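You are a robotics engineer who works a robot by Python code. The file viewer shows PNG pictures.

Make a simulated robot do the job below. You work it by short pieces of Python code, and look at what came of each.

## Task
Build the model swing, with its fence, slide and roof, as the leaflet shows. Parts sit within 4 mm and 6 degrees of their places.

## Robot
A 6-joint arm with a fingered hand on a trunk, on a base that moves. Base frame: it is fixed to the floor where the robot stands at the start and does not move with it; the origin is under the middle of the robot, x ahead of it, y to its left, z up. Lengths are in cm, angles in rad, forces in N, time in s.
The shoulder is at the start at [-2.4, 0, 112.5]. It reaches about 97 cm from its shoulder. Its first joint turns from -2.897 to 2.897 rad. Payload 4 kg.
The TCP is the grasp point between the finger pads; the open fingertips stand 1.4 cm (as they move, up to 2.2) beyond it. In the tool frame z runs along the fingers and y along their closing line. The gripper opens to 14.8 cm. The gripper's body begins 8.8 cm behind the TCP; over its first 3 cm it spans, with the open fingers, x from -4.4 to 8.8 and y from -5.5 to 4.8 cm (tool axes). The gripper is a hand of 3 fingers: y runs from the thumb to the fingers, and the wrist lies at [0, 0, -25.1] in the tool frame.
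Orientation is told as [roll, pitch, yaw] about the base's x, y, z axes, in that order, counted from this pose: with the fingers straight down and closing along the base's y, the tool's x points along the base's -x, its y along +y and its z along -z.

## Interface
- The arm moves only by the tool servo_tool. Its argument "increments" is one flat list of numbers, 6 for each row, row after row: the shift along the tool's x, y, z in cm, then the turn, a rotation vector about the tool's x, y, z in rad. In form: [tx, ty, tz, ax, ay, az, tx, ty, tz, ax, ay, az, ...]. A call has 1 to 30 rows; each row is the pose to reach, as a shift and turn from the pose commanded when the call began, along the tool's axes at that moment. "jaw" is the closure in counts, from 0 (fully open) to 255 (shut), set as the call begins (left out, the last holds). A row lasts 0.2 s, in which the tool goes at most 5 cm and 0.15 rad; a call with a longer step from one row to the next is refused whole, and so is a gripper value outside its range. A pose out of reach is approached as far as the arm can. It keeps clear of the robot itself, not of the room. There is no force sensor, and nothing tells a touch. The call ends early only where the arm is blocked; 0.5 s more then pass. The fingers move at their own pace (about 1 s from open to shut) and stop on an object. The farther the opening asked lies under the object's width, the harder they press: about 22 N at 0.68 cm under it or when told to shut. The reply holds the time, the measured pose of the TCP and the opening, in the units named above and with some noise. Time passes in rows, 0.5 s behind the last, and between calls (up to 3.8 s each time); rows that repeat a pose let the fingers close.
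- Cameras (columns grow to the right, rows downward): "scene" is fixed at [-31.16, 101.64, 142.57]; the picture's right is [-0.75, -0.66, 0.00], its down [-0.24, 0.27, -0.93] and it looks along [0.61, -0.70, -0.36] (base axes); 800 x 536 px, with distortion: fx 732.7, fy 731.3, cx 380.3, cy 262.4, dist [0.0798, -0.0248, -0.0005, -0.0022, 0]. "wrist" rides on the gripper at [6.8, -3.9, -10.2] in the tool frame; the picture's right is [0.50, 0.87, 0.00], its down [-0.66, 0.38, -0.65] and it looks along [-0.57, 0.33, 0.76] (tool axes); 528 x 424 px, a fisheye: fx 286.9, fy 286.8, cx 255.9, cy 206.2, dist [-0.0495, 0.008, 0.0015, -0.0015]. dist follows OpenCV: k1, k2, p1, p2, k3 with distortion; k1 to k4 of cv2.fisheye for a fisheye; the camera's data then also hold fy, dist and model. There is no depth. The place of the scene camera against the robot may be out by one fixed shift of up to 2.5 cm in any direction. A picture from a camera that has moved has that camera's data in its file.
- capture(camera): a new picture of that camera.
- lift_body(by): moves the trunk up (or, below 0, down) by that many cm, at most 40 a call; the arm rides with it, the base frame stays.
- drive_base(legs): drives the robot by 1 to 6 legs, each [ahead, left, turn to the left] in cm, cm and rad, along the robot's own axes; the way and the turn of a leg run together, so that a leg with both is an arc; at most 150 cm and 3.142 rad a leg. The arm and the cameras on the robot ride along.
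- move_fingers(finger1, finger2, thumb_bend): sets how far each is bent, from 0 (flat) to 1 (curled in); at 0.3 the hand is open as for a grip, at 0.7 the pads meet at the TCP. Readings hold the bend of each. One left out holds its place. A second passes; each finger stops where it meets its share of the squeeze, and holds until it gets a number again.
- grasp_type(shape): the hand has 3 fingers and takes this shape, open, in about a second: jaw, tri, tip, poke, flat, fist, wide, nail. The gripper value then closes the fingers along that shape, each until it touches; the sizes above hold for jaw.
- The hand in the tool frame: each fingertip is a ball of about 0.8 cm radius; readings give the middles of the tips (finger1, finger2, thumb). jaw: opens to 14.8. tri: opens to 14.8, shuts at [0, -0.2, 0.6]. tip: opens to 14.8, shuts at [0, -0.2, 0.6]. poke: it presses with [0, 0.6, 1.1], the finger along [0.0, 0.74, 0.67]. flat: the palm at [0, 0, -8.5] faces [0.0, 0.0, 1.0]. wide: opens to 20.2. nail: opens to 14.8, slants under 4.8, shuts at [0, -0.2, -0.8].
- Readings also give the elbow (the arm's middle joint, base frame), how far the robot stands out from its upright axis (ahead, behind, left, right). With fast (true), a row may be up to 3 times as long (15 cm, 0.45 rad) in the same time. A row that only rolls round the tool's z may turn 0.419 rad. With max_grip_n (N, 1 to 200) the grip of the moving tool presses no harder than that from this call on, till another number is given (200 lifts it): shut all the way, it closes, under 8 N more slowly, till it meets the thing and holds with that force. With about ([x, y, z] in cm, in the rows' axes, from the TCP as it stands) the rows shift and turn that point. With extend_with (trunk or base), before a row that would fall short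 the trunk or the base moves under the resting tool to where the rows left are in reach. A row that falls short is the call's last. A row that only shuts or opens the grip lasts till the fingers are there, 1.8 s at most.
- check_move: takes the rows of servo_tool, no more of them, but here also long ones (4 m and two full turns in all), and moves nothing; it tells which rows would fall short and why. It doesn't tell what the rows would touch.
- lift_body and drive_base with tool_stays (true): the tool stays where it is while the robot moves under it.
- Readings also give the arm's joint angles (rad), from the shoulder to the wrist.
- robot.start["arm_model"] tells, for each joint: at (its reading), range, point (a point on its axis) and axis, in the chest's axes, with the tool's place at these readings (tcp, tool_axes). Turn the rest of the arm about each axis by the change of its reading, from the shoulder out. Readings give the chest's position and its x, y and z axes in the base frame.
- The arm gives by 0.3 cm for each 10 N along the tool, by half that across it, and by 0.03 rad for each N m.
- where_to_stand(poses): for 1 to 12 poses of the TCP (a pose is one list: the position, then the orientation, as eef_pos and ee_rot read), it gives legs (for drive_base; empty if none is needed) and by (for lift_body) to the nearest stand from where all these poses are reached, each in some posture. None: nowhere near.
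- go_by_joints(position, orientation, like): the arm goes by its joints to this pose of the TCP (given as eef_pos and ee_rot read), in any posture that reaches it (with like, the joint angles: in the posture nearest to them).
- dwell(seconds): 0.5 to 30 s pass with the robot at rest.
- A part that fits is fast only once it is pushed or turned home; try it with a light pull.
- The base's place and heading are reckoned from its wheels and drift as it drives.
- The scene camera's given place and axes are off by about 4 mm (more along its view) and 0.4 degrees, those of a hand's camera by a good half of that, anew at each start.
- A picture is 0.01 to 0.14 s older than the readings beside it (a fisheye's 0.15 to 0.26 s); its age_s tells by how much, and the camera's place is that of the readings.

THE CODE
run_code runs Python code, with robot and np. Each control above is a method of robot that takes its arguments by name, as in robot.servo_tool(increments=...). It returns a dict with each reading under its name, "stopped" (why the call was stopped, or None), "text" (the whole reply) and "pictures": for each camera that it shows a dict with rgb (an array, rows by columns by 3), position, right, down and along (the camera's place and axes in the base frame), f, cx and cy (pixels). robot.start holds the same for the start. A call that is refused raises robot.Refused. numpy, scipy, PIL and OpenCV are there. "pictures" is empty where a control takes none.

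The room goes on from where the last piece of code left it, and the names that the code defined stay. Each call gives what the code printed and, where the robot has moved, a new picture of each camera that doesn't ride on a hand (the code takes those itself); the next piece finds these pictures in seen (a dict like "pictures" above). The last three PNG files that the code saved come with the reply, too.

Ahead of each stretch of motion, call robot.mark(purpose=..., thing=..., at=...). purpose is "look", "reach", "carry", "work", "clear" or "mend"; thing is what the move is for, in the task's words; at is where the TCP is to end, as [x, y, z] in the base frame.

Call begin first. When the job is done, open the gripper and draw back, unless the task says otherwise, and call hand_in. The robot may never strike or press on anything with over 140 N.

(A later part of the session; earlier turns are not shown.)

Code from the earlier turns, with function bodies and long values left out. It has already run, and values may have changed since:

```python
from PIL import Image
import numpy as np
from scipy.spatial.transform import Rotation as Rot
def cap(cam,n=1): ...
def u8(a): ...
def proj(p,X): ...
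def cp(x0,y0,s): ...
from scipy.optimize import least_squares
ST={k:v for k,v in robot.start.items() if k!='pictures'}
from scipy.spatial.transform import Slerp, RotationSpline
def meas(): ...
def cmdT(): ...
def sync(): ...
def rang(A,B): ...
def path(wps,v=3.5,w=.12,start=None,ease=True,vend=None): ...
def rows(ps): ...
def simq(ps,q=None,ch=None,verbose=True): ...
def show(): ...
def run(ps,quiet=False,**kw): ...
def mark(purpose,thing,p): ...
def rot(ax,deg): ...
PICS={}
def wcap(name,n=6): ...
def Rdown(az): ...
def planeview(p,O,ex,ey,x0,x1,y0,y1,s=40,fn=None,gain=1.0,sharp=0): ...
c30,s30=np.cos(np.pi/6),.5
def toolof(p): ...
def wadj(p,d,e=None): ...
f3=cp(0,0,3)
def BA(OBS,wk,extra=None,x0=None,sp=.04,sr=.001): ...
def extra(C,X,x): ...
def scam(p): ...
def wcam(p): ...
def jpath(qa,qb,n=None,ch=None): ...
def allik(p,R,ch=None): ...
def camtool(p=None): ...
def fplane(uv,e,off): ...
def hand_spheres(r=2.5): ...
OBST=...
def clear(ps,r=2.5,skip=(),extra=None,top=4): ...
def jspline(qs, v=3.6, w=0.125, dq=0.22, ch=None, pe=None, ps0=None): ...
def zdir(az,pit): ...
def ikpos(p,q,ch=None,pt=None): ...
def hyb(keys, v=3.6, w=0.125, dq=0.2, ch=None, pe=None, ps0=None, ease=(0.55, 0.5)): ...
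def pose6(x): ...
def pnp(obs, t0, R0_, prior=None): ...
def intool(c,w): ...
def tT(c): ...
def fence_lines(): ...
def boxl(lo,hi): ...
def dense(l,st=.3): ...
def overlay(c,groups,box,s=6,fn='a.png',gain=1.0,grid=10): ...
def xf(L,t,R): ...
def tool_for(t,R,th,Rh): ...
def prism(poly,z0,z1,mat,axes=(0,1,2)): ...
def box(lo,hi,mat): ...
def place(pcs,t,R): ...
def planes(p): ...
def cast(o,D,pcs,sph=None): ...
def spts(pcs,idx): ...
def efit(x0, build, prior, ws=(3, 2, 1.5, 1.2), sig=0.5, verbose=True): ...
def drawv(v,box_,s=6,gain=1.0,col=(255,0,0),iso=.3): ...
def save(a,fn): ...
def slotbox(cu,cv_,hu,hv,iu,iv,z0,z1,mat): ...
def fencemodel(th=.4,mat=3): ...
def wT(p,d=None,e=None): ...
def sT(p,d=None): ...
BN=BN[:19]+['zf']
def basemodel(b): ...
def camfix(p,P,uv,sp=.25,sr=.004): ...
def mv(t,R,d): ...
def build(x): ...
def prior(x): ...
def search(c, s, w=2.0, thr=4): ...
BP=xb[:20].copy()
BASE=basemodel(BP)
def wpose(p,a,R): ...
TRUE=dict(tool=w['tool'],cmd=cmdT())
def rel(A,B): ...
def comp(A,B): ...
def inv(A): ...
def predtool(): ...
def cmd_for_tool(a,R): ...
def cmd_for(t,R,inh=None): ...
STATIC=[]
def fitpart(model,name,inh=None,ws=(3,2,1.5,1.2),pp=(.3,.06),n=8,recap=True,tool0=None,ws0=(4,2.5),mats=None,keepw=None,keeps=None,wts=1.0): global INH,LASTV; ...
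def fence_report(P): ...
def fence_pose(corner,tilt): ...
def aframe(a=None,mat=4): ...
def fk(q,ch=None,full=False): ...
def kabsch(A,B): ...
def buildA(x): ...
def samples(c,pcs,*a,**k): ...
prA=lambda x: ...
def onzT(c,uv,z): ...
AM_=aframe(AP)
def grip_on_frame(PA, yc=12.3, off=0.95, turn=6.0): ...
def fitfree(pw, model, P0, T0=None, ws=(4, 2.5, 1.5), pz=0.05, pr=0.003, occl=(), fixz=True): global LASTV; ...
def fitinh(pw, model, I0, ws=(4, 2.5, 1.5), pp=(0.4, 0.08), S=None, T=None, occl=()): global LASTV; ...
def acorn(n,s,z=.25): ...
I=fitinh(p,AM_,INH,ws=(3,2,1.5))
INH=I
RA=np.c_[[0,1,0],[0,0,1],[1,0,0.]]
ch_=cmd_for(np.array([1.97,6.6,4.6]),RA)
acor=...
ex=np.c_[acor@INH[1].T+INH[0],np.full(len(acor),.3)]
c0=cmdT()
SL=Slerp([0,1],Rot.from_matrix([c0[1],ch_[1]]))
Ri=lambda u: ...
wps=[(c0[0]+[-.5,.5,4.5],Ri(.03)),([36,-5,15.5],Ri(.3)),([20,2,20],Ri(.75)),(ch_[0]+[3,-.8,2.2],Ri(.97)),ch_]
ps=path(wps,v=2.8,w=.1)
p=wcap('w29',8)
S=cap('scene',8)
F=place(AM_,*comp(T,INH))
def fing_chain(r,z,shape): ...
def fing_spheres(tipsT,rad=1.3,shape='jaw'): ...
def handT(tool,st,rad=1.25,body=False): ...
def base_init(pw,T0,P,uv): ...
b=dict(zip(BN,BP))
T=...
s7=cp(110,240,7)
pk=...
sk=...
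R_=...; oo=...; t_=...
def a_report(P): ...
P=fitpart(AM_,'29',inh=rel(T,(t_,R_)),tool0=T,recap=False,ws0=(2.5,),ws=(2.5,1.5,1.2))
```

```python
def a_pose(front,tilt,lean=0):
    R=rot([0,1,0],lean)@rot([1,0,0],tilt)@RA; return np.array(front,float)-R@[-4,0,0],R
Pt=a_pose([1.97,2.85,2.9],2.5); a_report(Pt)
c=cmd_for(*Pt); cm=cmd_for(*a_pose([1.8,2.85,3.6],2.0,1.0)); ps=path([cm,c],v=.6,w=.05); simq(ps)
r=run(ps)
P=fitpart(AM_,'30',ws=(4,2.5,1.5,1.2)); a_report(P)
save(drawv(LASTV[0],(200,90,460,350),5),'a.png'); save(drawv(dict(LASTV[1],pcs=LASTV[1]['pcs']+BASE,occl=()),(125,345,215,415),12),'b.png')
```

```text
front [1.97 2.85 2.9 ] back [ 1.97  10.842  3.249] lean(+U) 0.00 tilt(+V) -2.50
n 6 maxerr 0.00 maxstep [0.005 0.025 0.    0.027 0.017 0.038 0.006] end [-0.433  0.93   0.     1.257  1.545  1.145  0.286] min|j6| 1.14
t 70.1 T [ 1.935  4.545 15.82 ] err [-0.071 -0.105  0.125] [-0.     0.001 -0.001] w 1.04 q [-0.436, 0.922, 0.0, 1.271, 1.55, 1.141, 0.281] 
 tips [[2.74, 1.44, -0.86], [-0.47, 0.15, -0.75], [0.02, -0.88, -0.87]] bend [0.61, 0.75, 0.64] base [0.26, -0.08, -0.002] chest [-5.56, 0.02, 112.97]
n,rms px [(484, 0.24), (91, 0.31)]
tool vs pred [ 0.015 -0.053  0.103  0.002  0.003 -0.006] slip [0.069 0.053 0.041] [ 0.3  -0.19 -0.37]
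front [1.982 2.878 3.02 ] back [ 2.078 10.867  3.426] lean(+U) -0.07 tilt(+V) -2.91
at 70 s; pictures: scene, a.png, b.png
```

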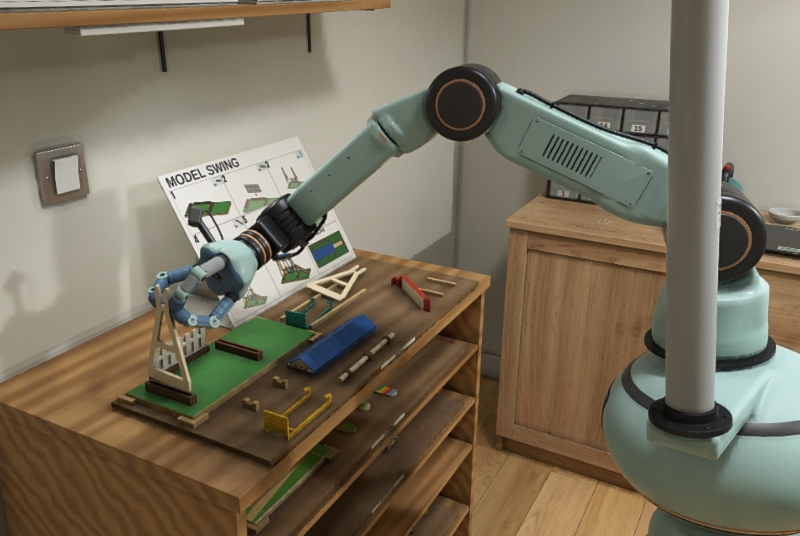

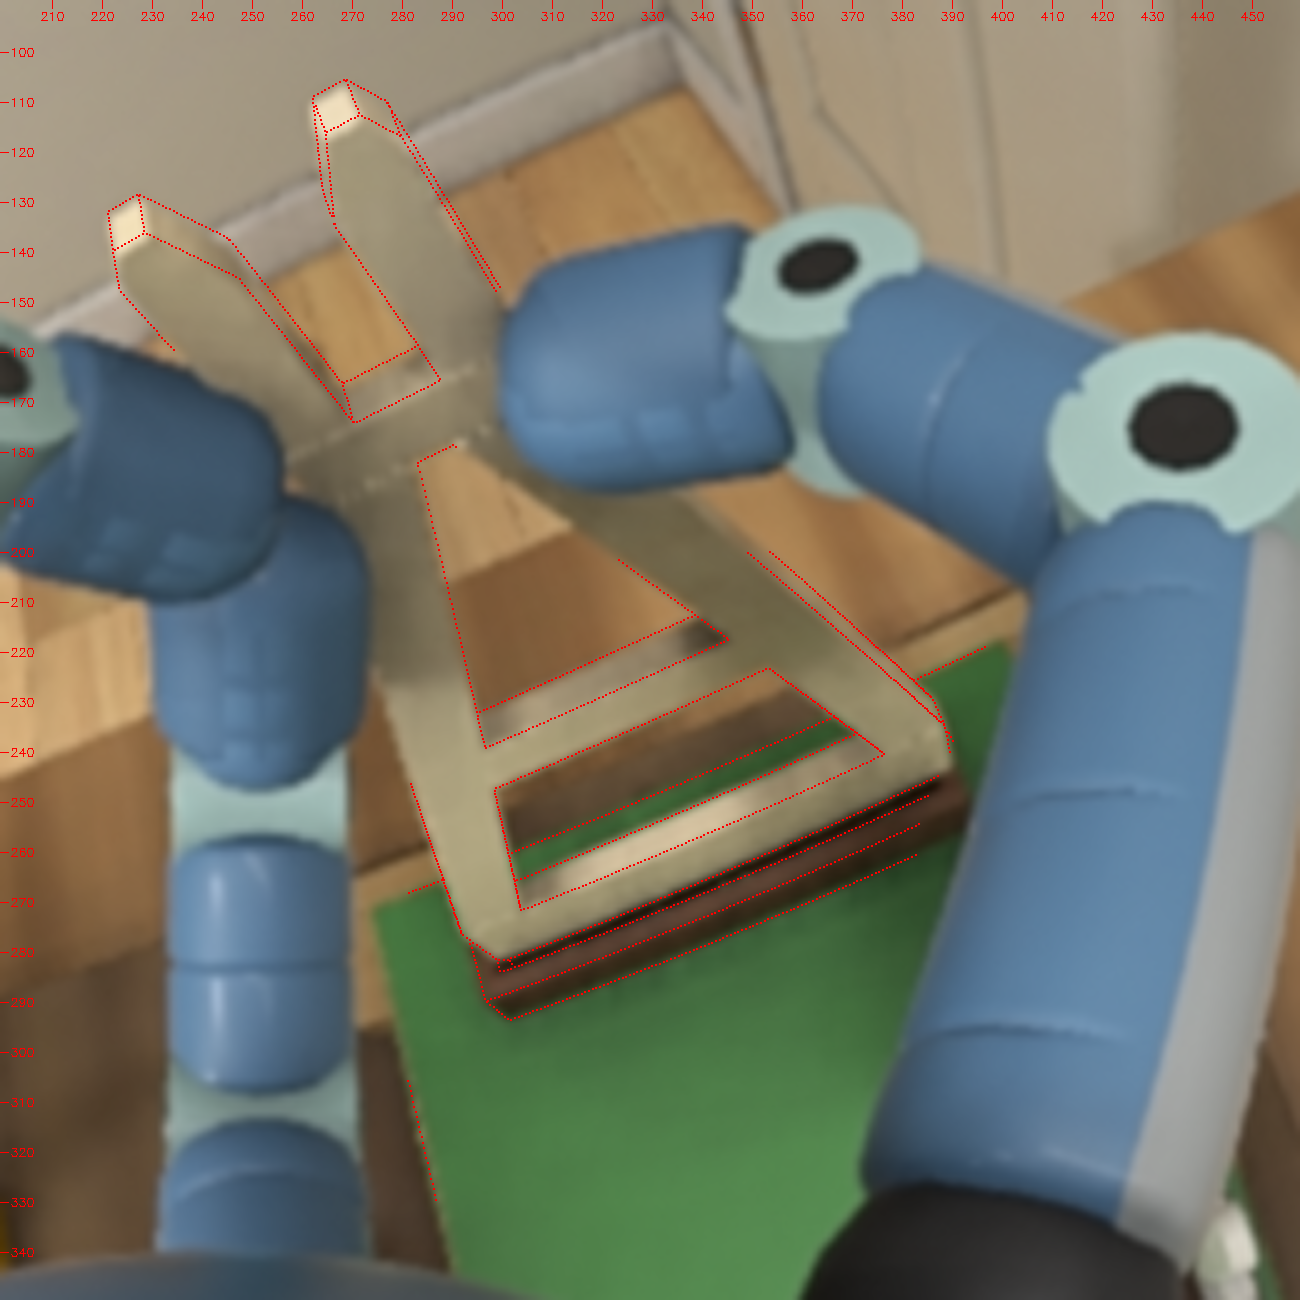

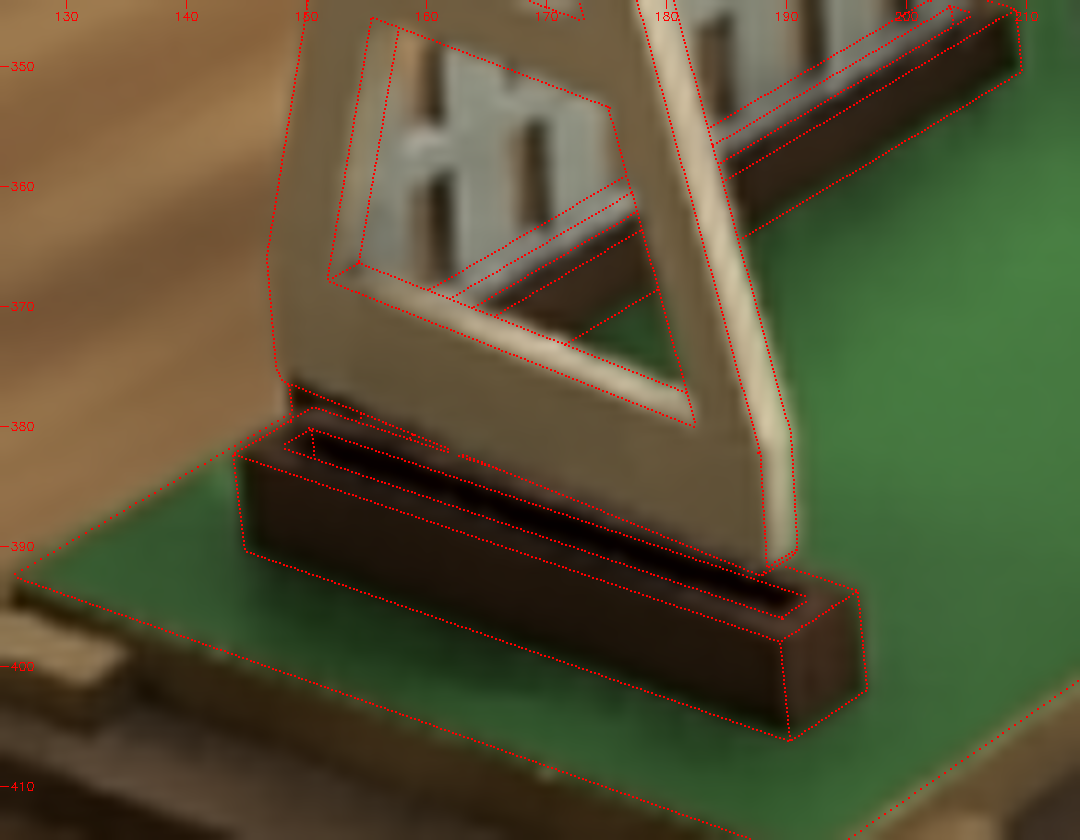

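```python
cs=[cmd_for(*a_pose([1.97,2.82,z],2.8)) for z in (2.8,2.55,2.3)]
r=run(cs)
P=fitpart(AM_,'31',ws=(3,2,1.5,1.2),ws0=(3,2)); a_report(P)
save(drawv(LASTV[0],(250,190,420,320),6),'a.png'); save(drawv(dict(LASTV[1],pcs=LASTV[1]['pcs']+BASE,occl=STATIC),(135,355,205,415),14),'b.png')
```

```text
t 70.9 T [ 1.99   4.514 15.03 ] err [ 0.012 -0.106  0.058] [0.004 0.001 0.001] w 1.04 q [-0.435, 0.942, 0.0, 1.25, 1.539, 1.154, 0.279] 
 tips [[2.74, 1.44, -0.86], [-0.47, 0.15, -0.75], [0.02, -0.88, -0.87]] bend [0.61, 0.75, 0.64] base [0.26, -0.08, -0.002] chest [-5.57, 0.01, 112.97]
n,rms px [(389, 0.3), (87, 0.17)]
tool vs pred [ 0.056  0.027  0.043  0.002 -0.002  0.001] slip [-0.099  0.002 -0.046] [0.02 0.31 0.19]
front [1.965 2.87  2.292] back [ 1.932 10.86   2.7  ] lean(+U) 0.21 tilt(+V) -2.92
at 71 s; pictures: scene, a.png, b.png
```

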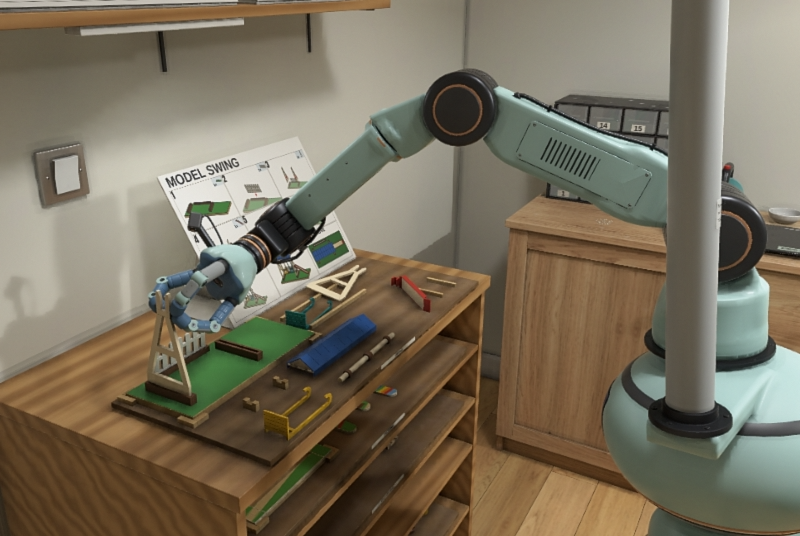

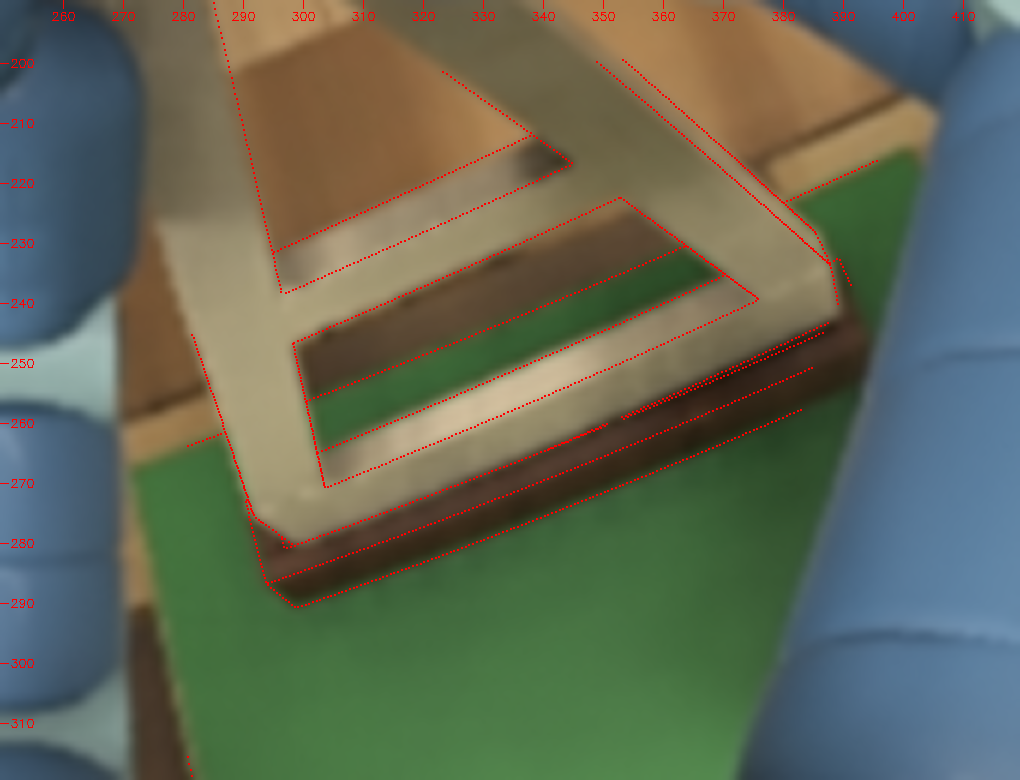

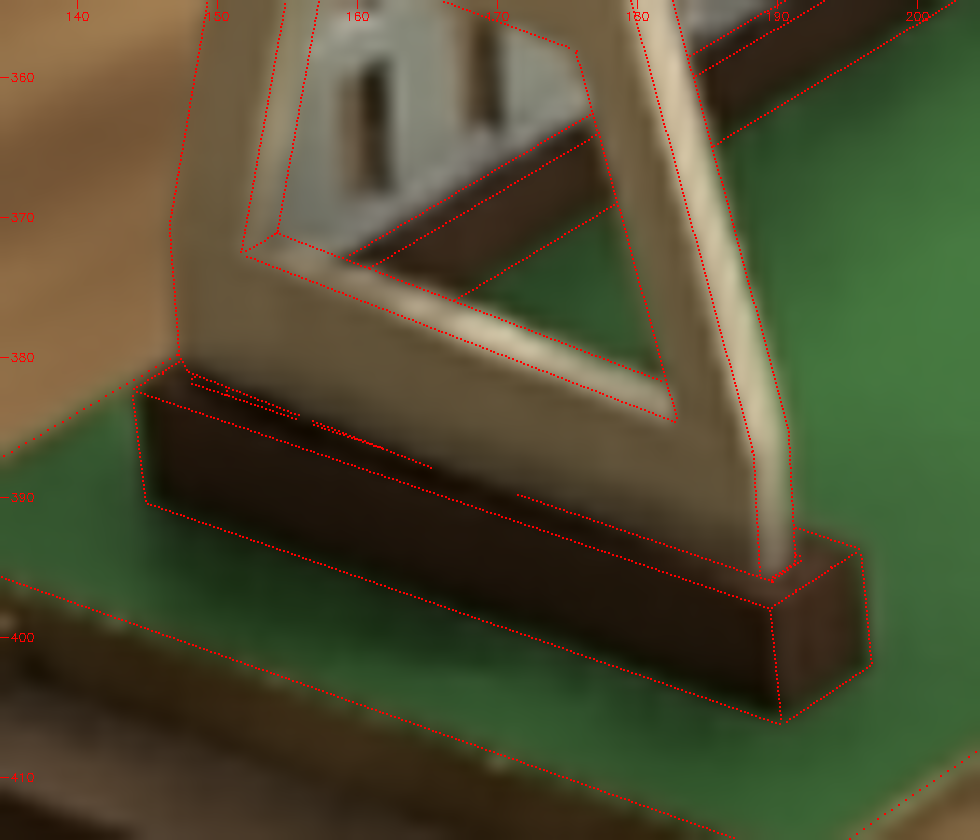

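```python
import inspect
show()
```

```text
t 70.9 T [ 1.99   4.514 15.03 ] err [ 0.012 -0.106  0.058] [0.004 0.001 0.001] w 1.04 q [-0.435, 0.942, 0.0, 1.25, 1.539, 1.154, 0.279] 
 tips [[2.74, 1.44, -0.86], [-0.47, 0.15, -0.75], [0.02, -0.88, -0.87]] bend [0.61, 0.75, 0.64] base [0.26, -0.08, -0.002] chest [-5.57, 0.01, 112.97]
at 71 s; pictures: none, as the robot has not moved
```

```python
print(OBST); print(list(PICS.keys())); print(RA); print(INH); print(TRUE); print(cmdT())
P=fitpart(AM_,'30',ws=(3,2,1.5,1.2),ws0=(3,2)); a_report(P)
save(drawv(LASTV[0],(0,0,528,424),2),'a.png'); save(PICS['s30']['rgb'],'b.png')
```

```text
{'table': ([-8, -14.8, -90], [74.3, 35, -0.96]), 'mat': ([-1.6, -14.65, -1], [68, 14.3, 0.04]), 'plate': ([-1.2, -0.6, 0], [30.5, 14, 1.22]), 'slotA': ([1.5, 2.3, 0], [2.9, 11.3, 2.6]), 'slotB': ([16.5, 2.3, 0], [17.9, 11.3, 2.6]), 'slotF': ([3.5, 11.4, 0], [15.5, 12.7, 2.15]), 'roof': ([18, -7.6, 0], [37.8, -1.5, 3.6]), 'beam': ([18.5, -12.3, 0], [36.7, -10.3, 1.6]), 'yellow': ([2.5, -13.8, 0], [13.5, -9.3, 1.8]), 'yseat': ([2.3, -13.8, 0], [3.6, -9.3, 4.2]), 'teal': ([31, 3, 0], [42, 9, 1.8]), 'tseat': ([30.8, 3, 0], [32.3, 8, 4.2]), 'slide': ([48.8, -12.5, 0], [57.7, 0.5, 2.6]), 'A2': ([44.7, 4.5, 0], [60.3, 13.2, 2.3]), 'blocks': ([5.5, -6.5, 0], [14.2, -3, 1.7]), 'shelf': ([-30, 15, 50], [90, 35, 56]), 'wall': ([-60, 35, -90], [120, 40, 150]), 'rail2': ([62.2, -11.75, 0], [62.85, -5, 0.8]), 'rail1': ([56.2, -11.75, 0], [56.85, -5, 0.8]), 'fence': ([3.9, 11.8, 1], [15.1, 12.3, 6.2])}
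['w0', 'w1', 's1', 'w2', 's2', 'w3', 's3', 's0', 'w4', 's4', 'w5', 'w6', 'w7', 'w8', 'w9', 's9', 'w10', 's10', 'w11', 'w12', 'w13', 'w14', 's14', 'w15', 's15', 'w16', 's16', 'w17', 's17', 'w18', 's18', 'w19', 's19', 'w20', 's20', 's21', 'w21', 'w22', 's22', 'w22b', 'w23', 'w24', 'w25', 'w26', 'w27', 's27', 'w28', 'w29', 's29', 'w30', 's30', 'w31', 's31']
[[0. 0. 1.]
 [1. 0. 0.]
 [0. 1. 0.]]
(array([-4.882, 10.983,  3.327]), array([[ 0.866,  0.493, -0.078],
       [ 0.496, -0.834,  0.242],
       [ 0.055, -0.248, -0.967]]))
{'tool': (array([ 2.179,  4.834, 14.798]), array([[-0.079,  0.237, -0.968],
       [ 0.84 ,  0.539,  0.063],
       [ 0.537, -0.808, -0.242]])), 'cmd': (array([ 1.977,  4.62 , 14.972]), array([[-0.082,  0.237, -0.968],
       [ 0.842,  0.536,  0.06 ],
       [ 0.533, -0.81 , -0.244]]))}
(array([ 1.977,  4.62 , 14.972]), array([[-0.082,  0.237, -0.968],
       [ 0.842,  0.536,  0.06 ],
       [ 0.533, -0.81 , -0.244]]))
n,rms px [(391, 0.31), (87, 0.17)]
tool vs pred [-0.003 -0.009  0.011  0.001 -0.001  0.   ] slip [ 0.    -0.001 -0.009] [ 0.01 -0.05  0.04]
front [1.973 2.873 2.291] back [ 1.934 10.862  2.708] lean(+U) 0.12 tilt(+V) -2.99
Traceback (most recent call last):
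  File "code67", line 3, in <module>
    save(drawv(LASTV[0],(0,0,528,424),2),'a.png'); save(PICS['s30']['rgb'],'b.png')
                                                   ~~~~^^^^^^^^^^^^^^^^^^^^^^^^^^^^
  File "code38", line 98, in save
    def save(a,fn): Image.fromarray(a).save(fn)
                    ~~~~~~~~~~~~~~~^^^
TypeError: Cannot handle this data type: (1, 1, 3), <f8
at 71 s; pictures: a.png
```

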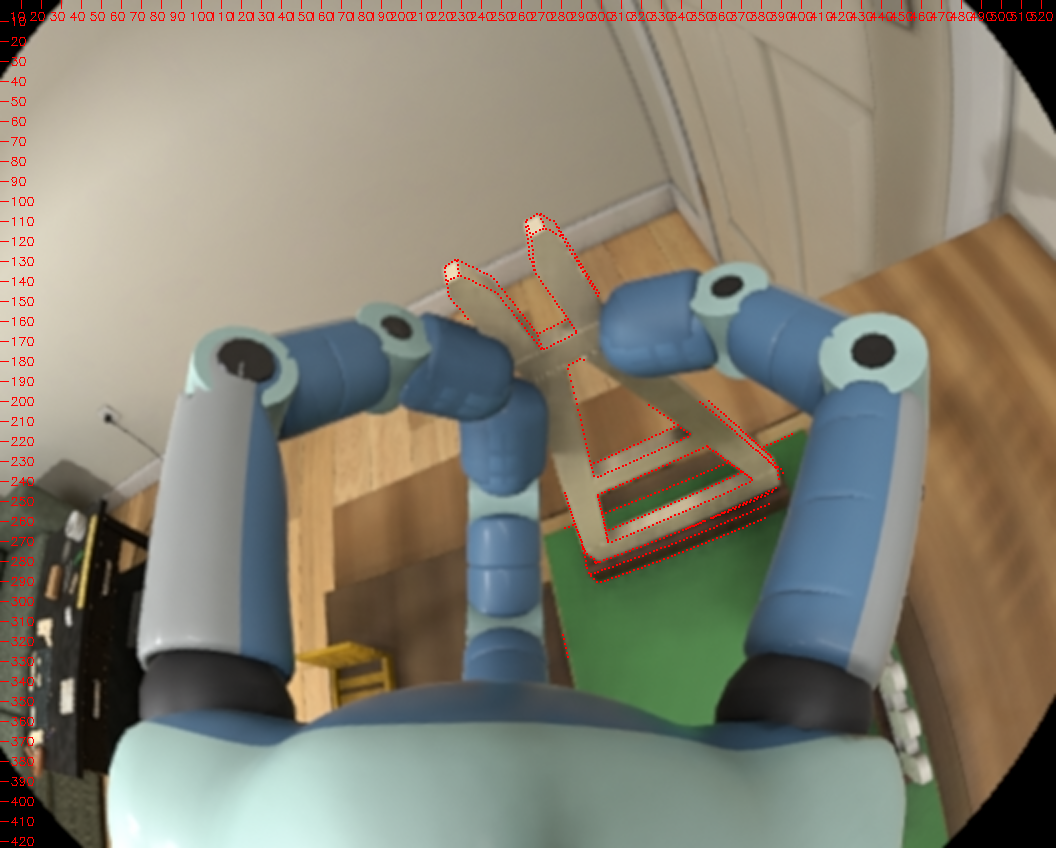

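```python
def save(a,fn): Image.fromarray(u8(a) if a.dtype!=np.uint8 else a).save(fn)
save(drawv(LASTV[0],(270,200,410,310),7),'a.png'); save(PICS['s30']['rgb'],'b.png')
c=LASTV[1]['cam']; u=proj(c,np.array([2,6.8,9.])); print(u)
save(drawv(LASTV[1],(int(u[0])-60,int(u[1])-70,int(u[0])+70,int(u[1])+70),7),'c.png')
```

```text
[165.224 348.191]
at 71 s; pictures: a.png, b.png, c.png
```

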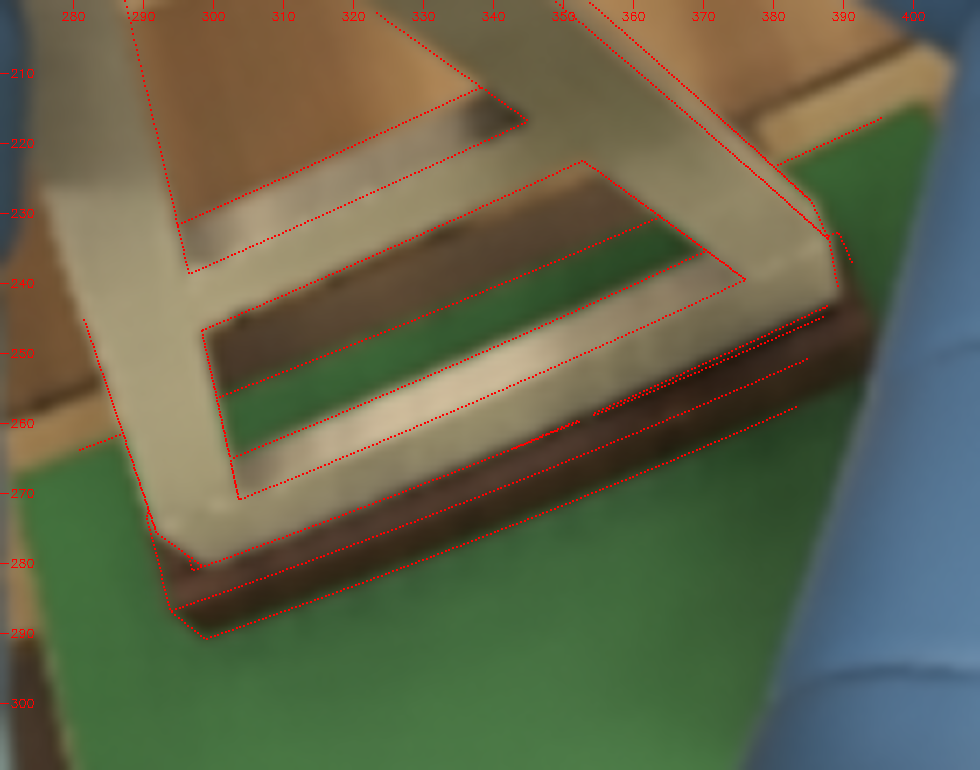

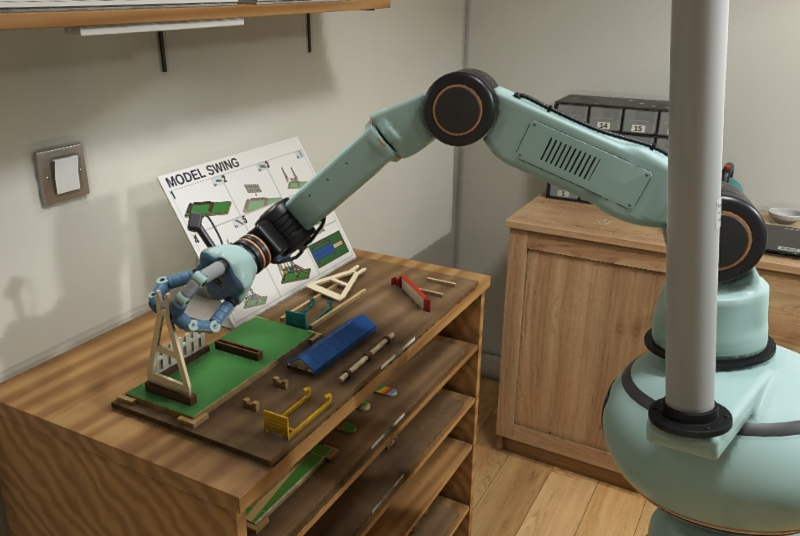

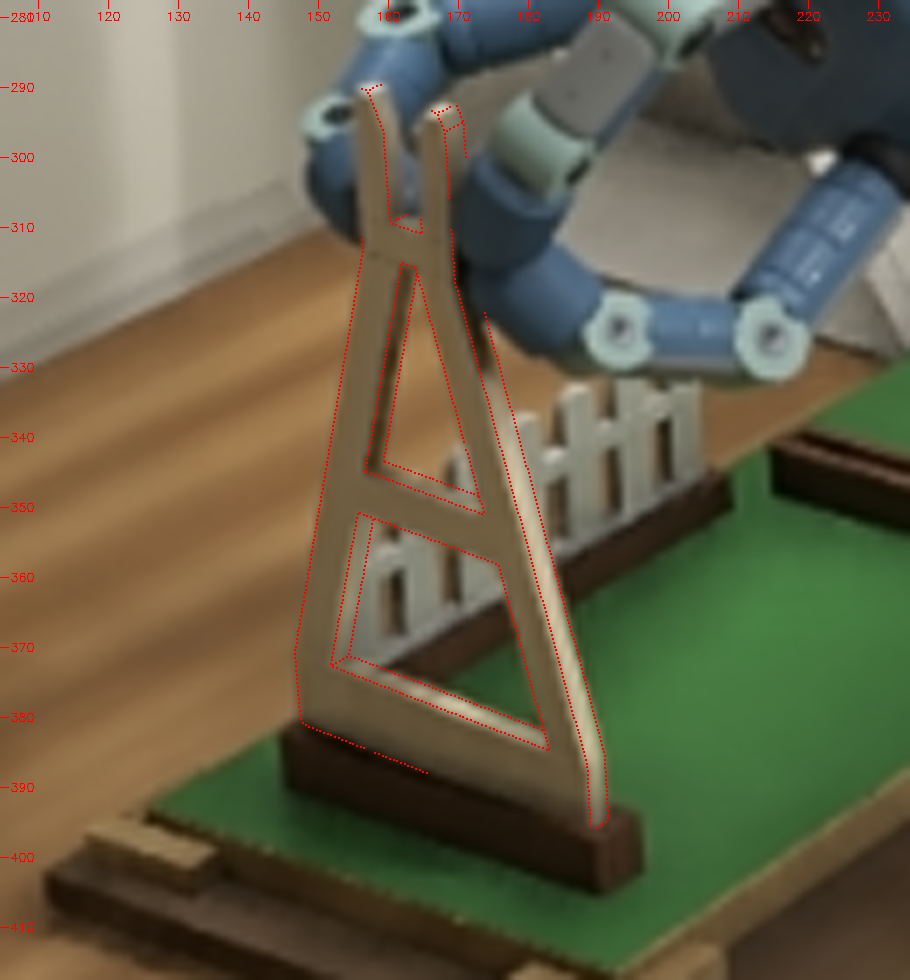

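```python
ps=[cmd_for(*a_pose([1.975,2.79,2.28],2.9)),cmd_for(*a_pose([1.975,2.77,2.24],2.4)),cmd_for(*a_pose([1.975,2.77,2.17],1.7)),cmd_for(*a_pose([1.975,2.77,2.08],1.0)),cmd_for(*a_pose([1.975,2.775,1.95],.4)),cmd_for(*a_pose([1.975,2.775,1.85],.1))]
for p in ps: print(p[0])
mark('carry','A-frame (left)',cmd_for(*a_pose([1.975,2.775,1.17],0))[0])
run(ps)
P=fitpart(AM_,'32',ws=(3,2,1.5,1.2),ws0=(3,2)); a_report(P)
def vs(box1=(270,200,410,310),pt=(2,6.8,9.)):
    save(drawv(LASTV[0],box1,6),'a.png')
    c=LASTV[1]['cam']; u=proj(c,np.array(pt,float))
    save(drawv(LASTV[1],(int(u[0])-60,int(u[1])-70,int(u[0])+70,int(u[1])+70),6),'c.png')
vs()
```

```text
[ 1.966  4.555 14.958]
[ 1.966  4.644 14.9  ]
[ 1.966  4.797 14.804]
[ 1.966  4.949 14.686]
[ 1.966  5.084 14.53 ]
[ 1.966  5.149 14.417]
t 72.6 T [ 1.801  4.889 14.93 ] err [-0.165 -0.26   0.513] [ 0.01   0.001 -0.001] w 1.12 q [-0.435, 0.962, 0.0, 1.211, 1.522, 1.157, 0.351] 
 tips [[2.68, 1.28, -0.82], [-0.59, 0.01, -0.83], [-0.04, -0.96, -0.78]] bend [0.62, 0.75, 0.63] base [0.26, -0.08, -0.002] chest [-5.59, -0.02, 113.07]
n,rms px [(435, 0.31), (94, 0.25)]
tool vs pred [-0.026 -0.078  0.421 -0.     0.001 -0.001] slip [0.026 0.295 0.218] [ 1.65 -0.23  0.06]
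front [1.962 2.991 2.375] back [ 1.961 10.987  2.618] lean(+U) -0.15 tilt(+V) -1.74
at 73 s; pictures: scene, a.png, c.png
```

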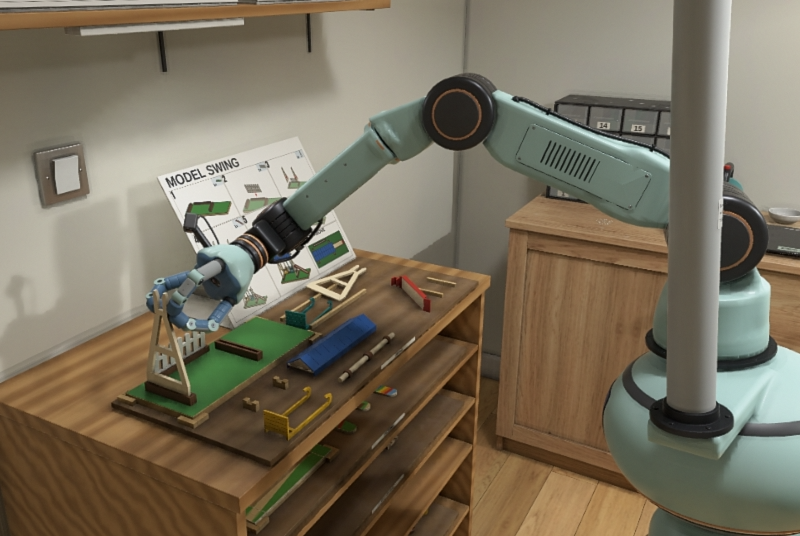

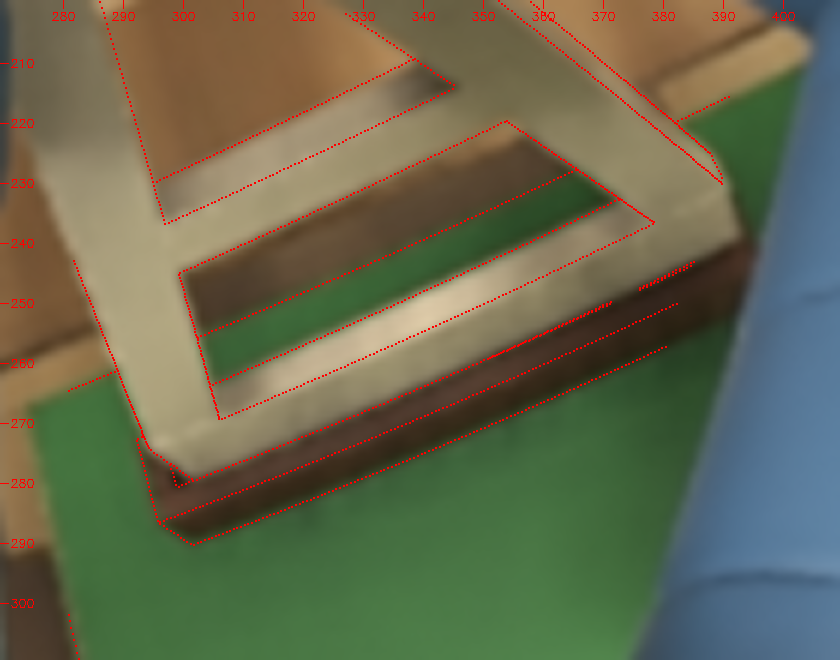

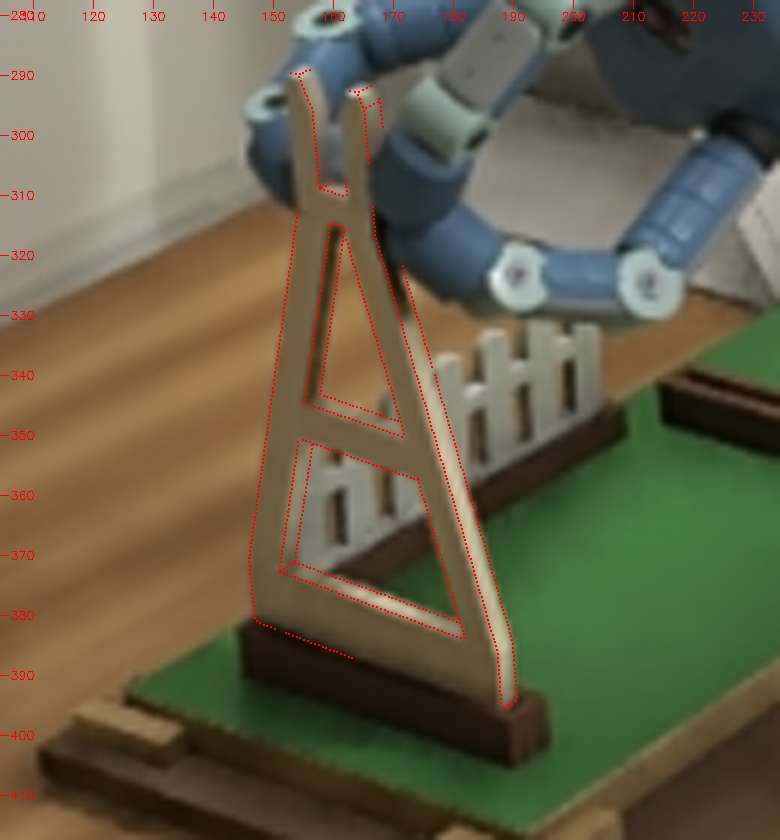

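```python
pa=ps[0]
mark('mend','A-frame (left)',pa[0]+[0,-.15,0])
run([(ps[2][0]+[0,0,.15],ps[2][1]),(pa[0]+[0,-.05,.03],pa[1]),(pa[0]+[0,-.15,0],pa[1])])
P=fitpart(AM_,'33',ws=(3,2,1.5,1.2),ws0=(4,3,2)); a_report(P); print(TRUE['tool'][0]-TRUE['cmd'][0]); vs()
```

```text
t 73.4 T [ 1.927  4.353 15.03 ] err [-0.039 -0.052  0.072] [-0.002  0.004 -0.002] w 1.01 q [-0.436, 0.939, 0.0, 1.264, 1.55, 1.15, 0.274] 
 tips [[2.63, 1.52, -0.83], [-0.5, 0.25, -0.79], [-0.01, -0.77, -0.79]] bend [0.62, 0.75, 0.64] base [0.26, -0.08, -0.002] chest [-5.38, -0.01, 112.94]
n,rms px [(385, 0.27), (86, 0.2)]
tool vs pred [-0.005  0.123 -0.49   0.004 -0.002 -0.003] slip [ 0.016 -0.127 -0.175] [-0.7  -0.42  0.04]
front [1.991 2.889 2.197] back [ 2.004 10.869  2.761] lean(+U) -0.66 tilt(+V) -4.05
[ 0.168  0.25  -0.231]
at 73 s; pictures: scene, a.png, c.png
```

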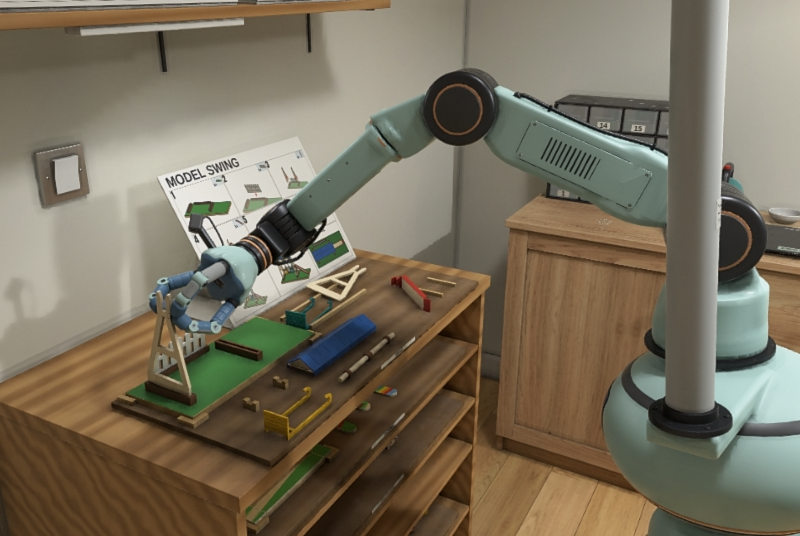

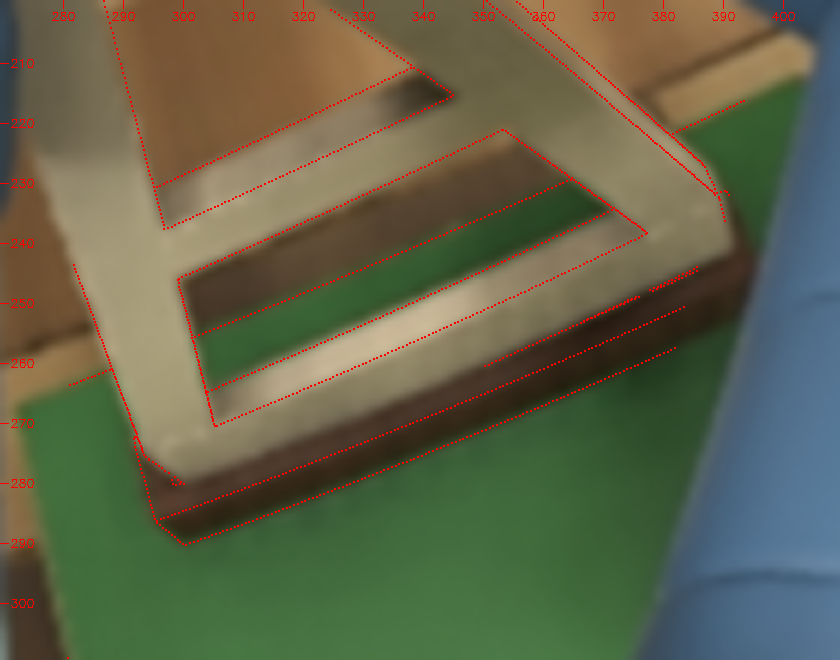

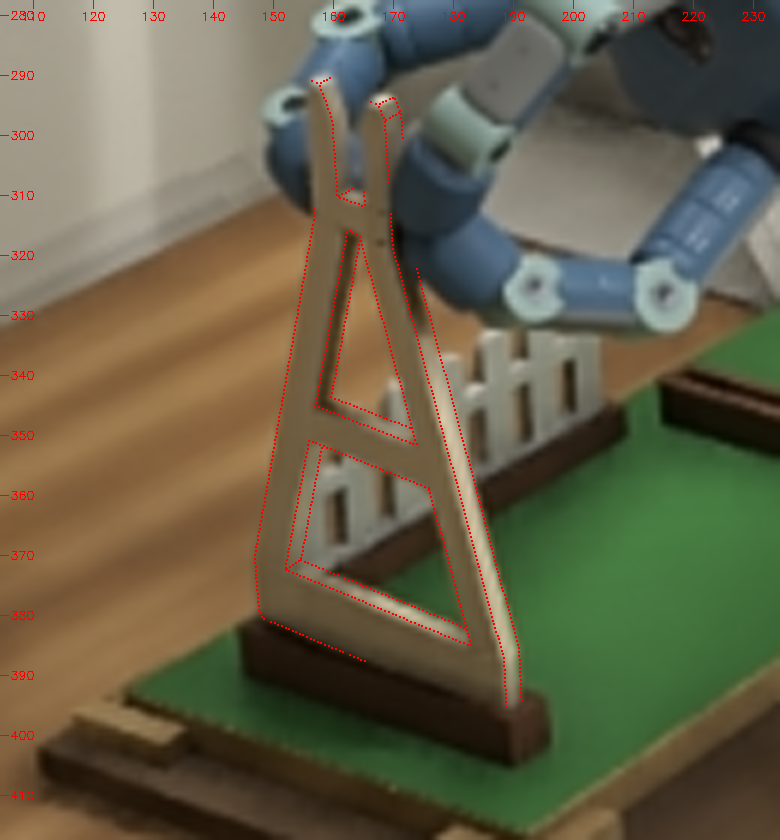

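```python
def about(pose,c,ax,deg,d=(0,0,0)):
    R=rot(ax,deg); return c+R@(pose[0]-c)+np.array(d,float),R@pose[1]
neck=P[0]+P[1]@[0,12.3,0]; fc=P[0]+P[1]@[-4,0,0]
T1=about(TRUE['tool'],neck,[1,0,0],-1.6)
seq=[T1]+[about(T1,fc,[1,0,0],-a,(0.02*a,0,0)) for a in (.7,1.4,2.0,2.6,3.1)]
ps=[cmd_for_tool(*t) for t in seq]
for p in ps: print(p[0])
mark('mend','A-frame (left)',ps[-1][0]); run(ps)
P=fitpart(AM_,'34',ws=(3,2,1.5,1.2),ws0=(4,3,2)); a_report(P); print(TRUE['tool'][0]-TRUE['cmd'][0]); vs()
```

```text
[ 1.966  4.405 14.996]
[ 1.98   4.559 14.973]
[ 1.994  4.712 14.949]
[ 2.006  4.843 14.927]
[ 2.018  4.974 14.903]
[ 2.028  5.082 14.882]
t 74.8 T [ 2.033  5.026 14.99 ] err [ 0.005 -0.057  0.108] [0.008 0.004 0.003] w 1.0 q [-0.431, 0.963, 0.0, 1.206, 1.511, 1.168, 0.389] 
 tips [[2.63, 1.52, -0.83], [-0.5, 0.25, -0.79], [-0.01, -0.77, -0.79]] bend [0.62, 0.75, 0.64] base [0.26, -0.08, -0.002] chest [-5.38, -0.01, 112.94]
n,rms px [(384, 0.25), (85, 0.21)]
tool vs pred [-0.01  -0.133  0.002  0.003  0.001  0.004] slip [-0.045  0.273  0.03 ] [ 1.17  0.32 -0.3 ]
front [1.983 2.725 2.249] back [ 2.011 10.724  2.347] lean(+U) -0.34 tilt(+V) -0.71
[ 0.158  0.117 -0.229]
at 75 s; pictures: scene, a.png, c.png
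```

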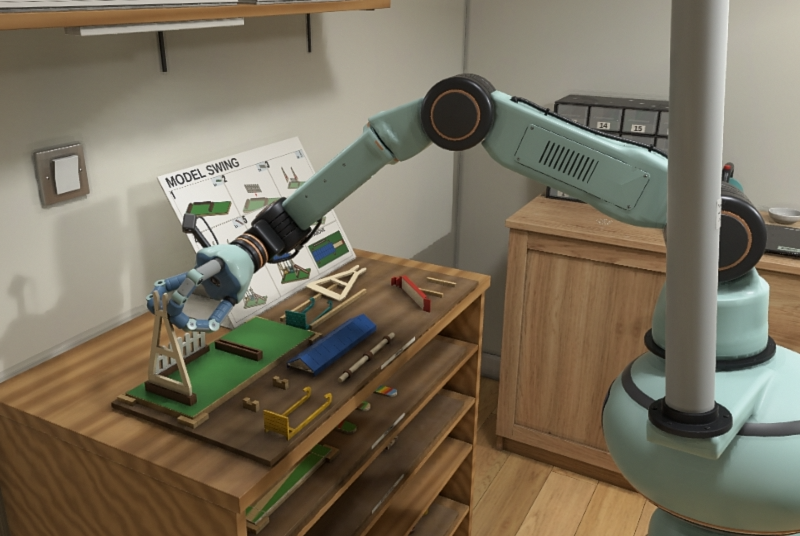

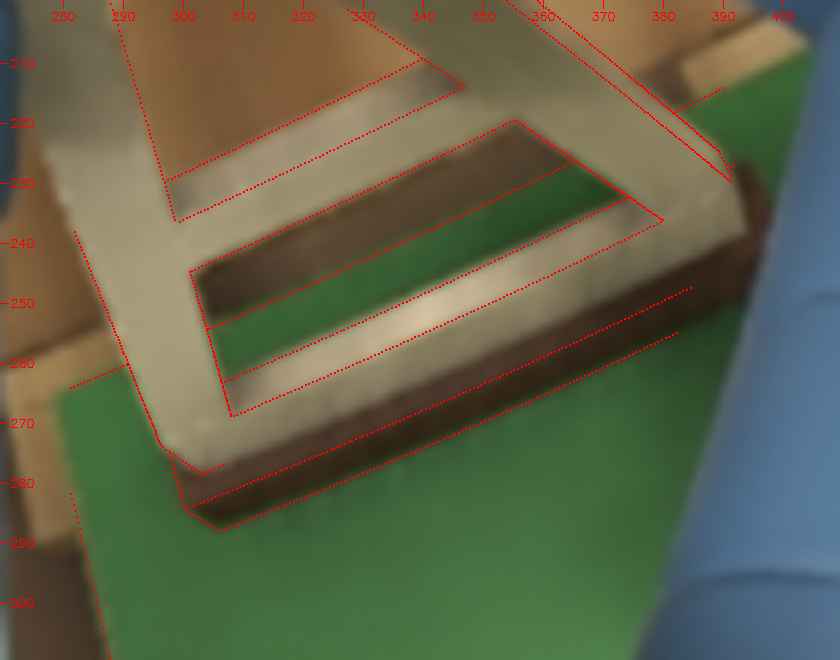

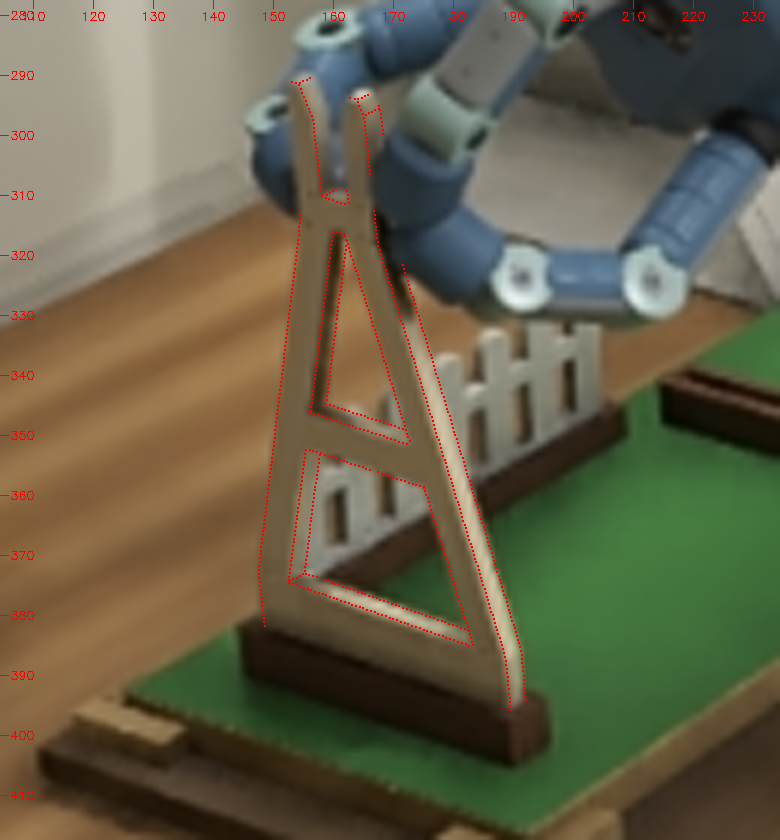

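```python
ps=[cmd_for(*a_pose([1.98,2.75,z],t,l)) for z,t,l in [(2.1,.5,-.2),(1.85,.3,0),(1.55,.15,0),(1.3,.1,0),(1.1,.1,0),(.97,.1,0)]]
mark('carry','A-frame (left)',ps[-1][0]); run(ps)
P=fitpart(AM_,'35',ws=(3,2,1.5,1.2),ws0=(4,3,2)); a_report(P); print(TRUE['tool'][0]-TRUE['cmd'][0]); vs()
```

```text
t 76.2 T [ 1.859  5.224 14.   ] err [-0.23  -0.015  0.425] [ 0.007  0.001 -0.003] w 1.06 q [-0.428, 0.993, 0.0, 1.176, 1.513, 1.175, 0.394] 
 tips [[2.71, 1.43, -0.83], [-0.56, 0.01, -0.82], [-0.01, -0.77, -0.79]] bend [0.62, 0.75, 0.63] base [0.26, -0.08, -0.002] chest [-5.45, -0.04, 113.01]
n,rms px [(440, 0.28), (81, 0.25)]
tool vs pred [-0.035  0.093  0.256 -0.    -0.001 -0.001] slip [ 0.027 -0.091  0.024] [-0.39 -0.09 -0.09]
front [1.977 2.75  1.278] back [ 1.998 10.75   1.235] lean(+U) -0.15 tilt(+V) 0.30
[0.123 0.21  0.027]
at 76 s; pictures: scene, a.png, c.png
```

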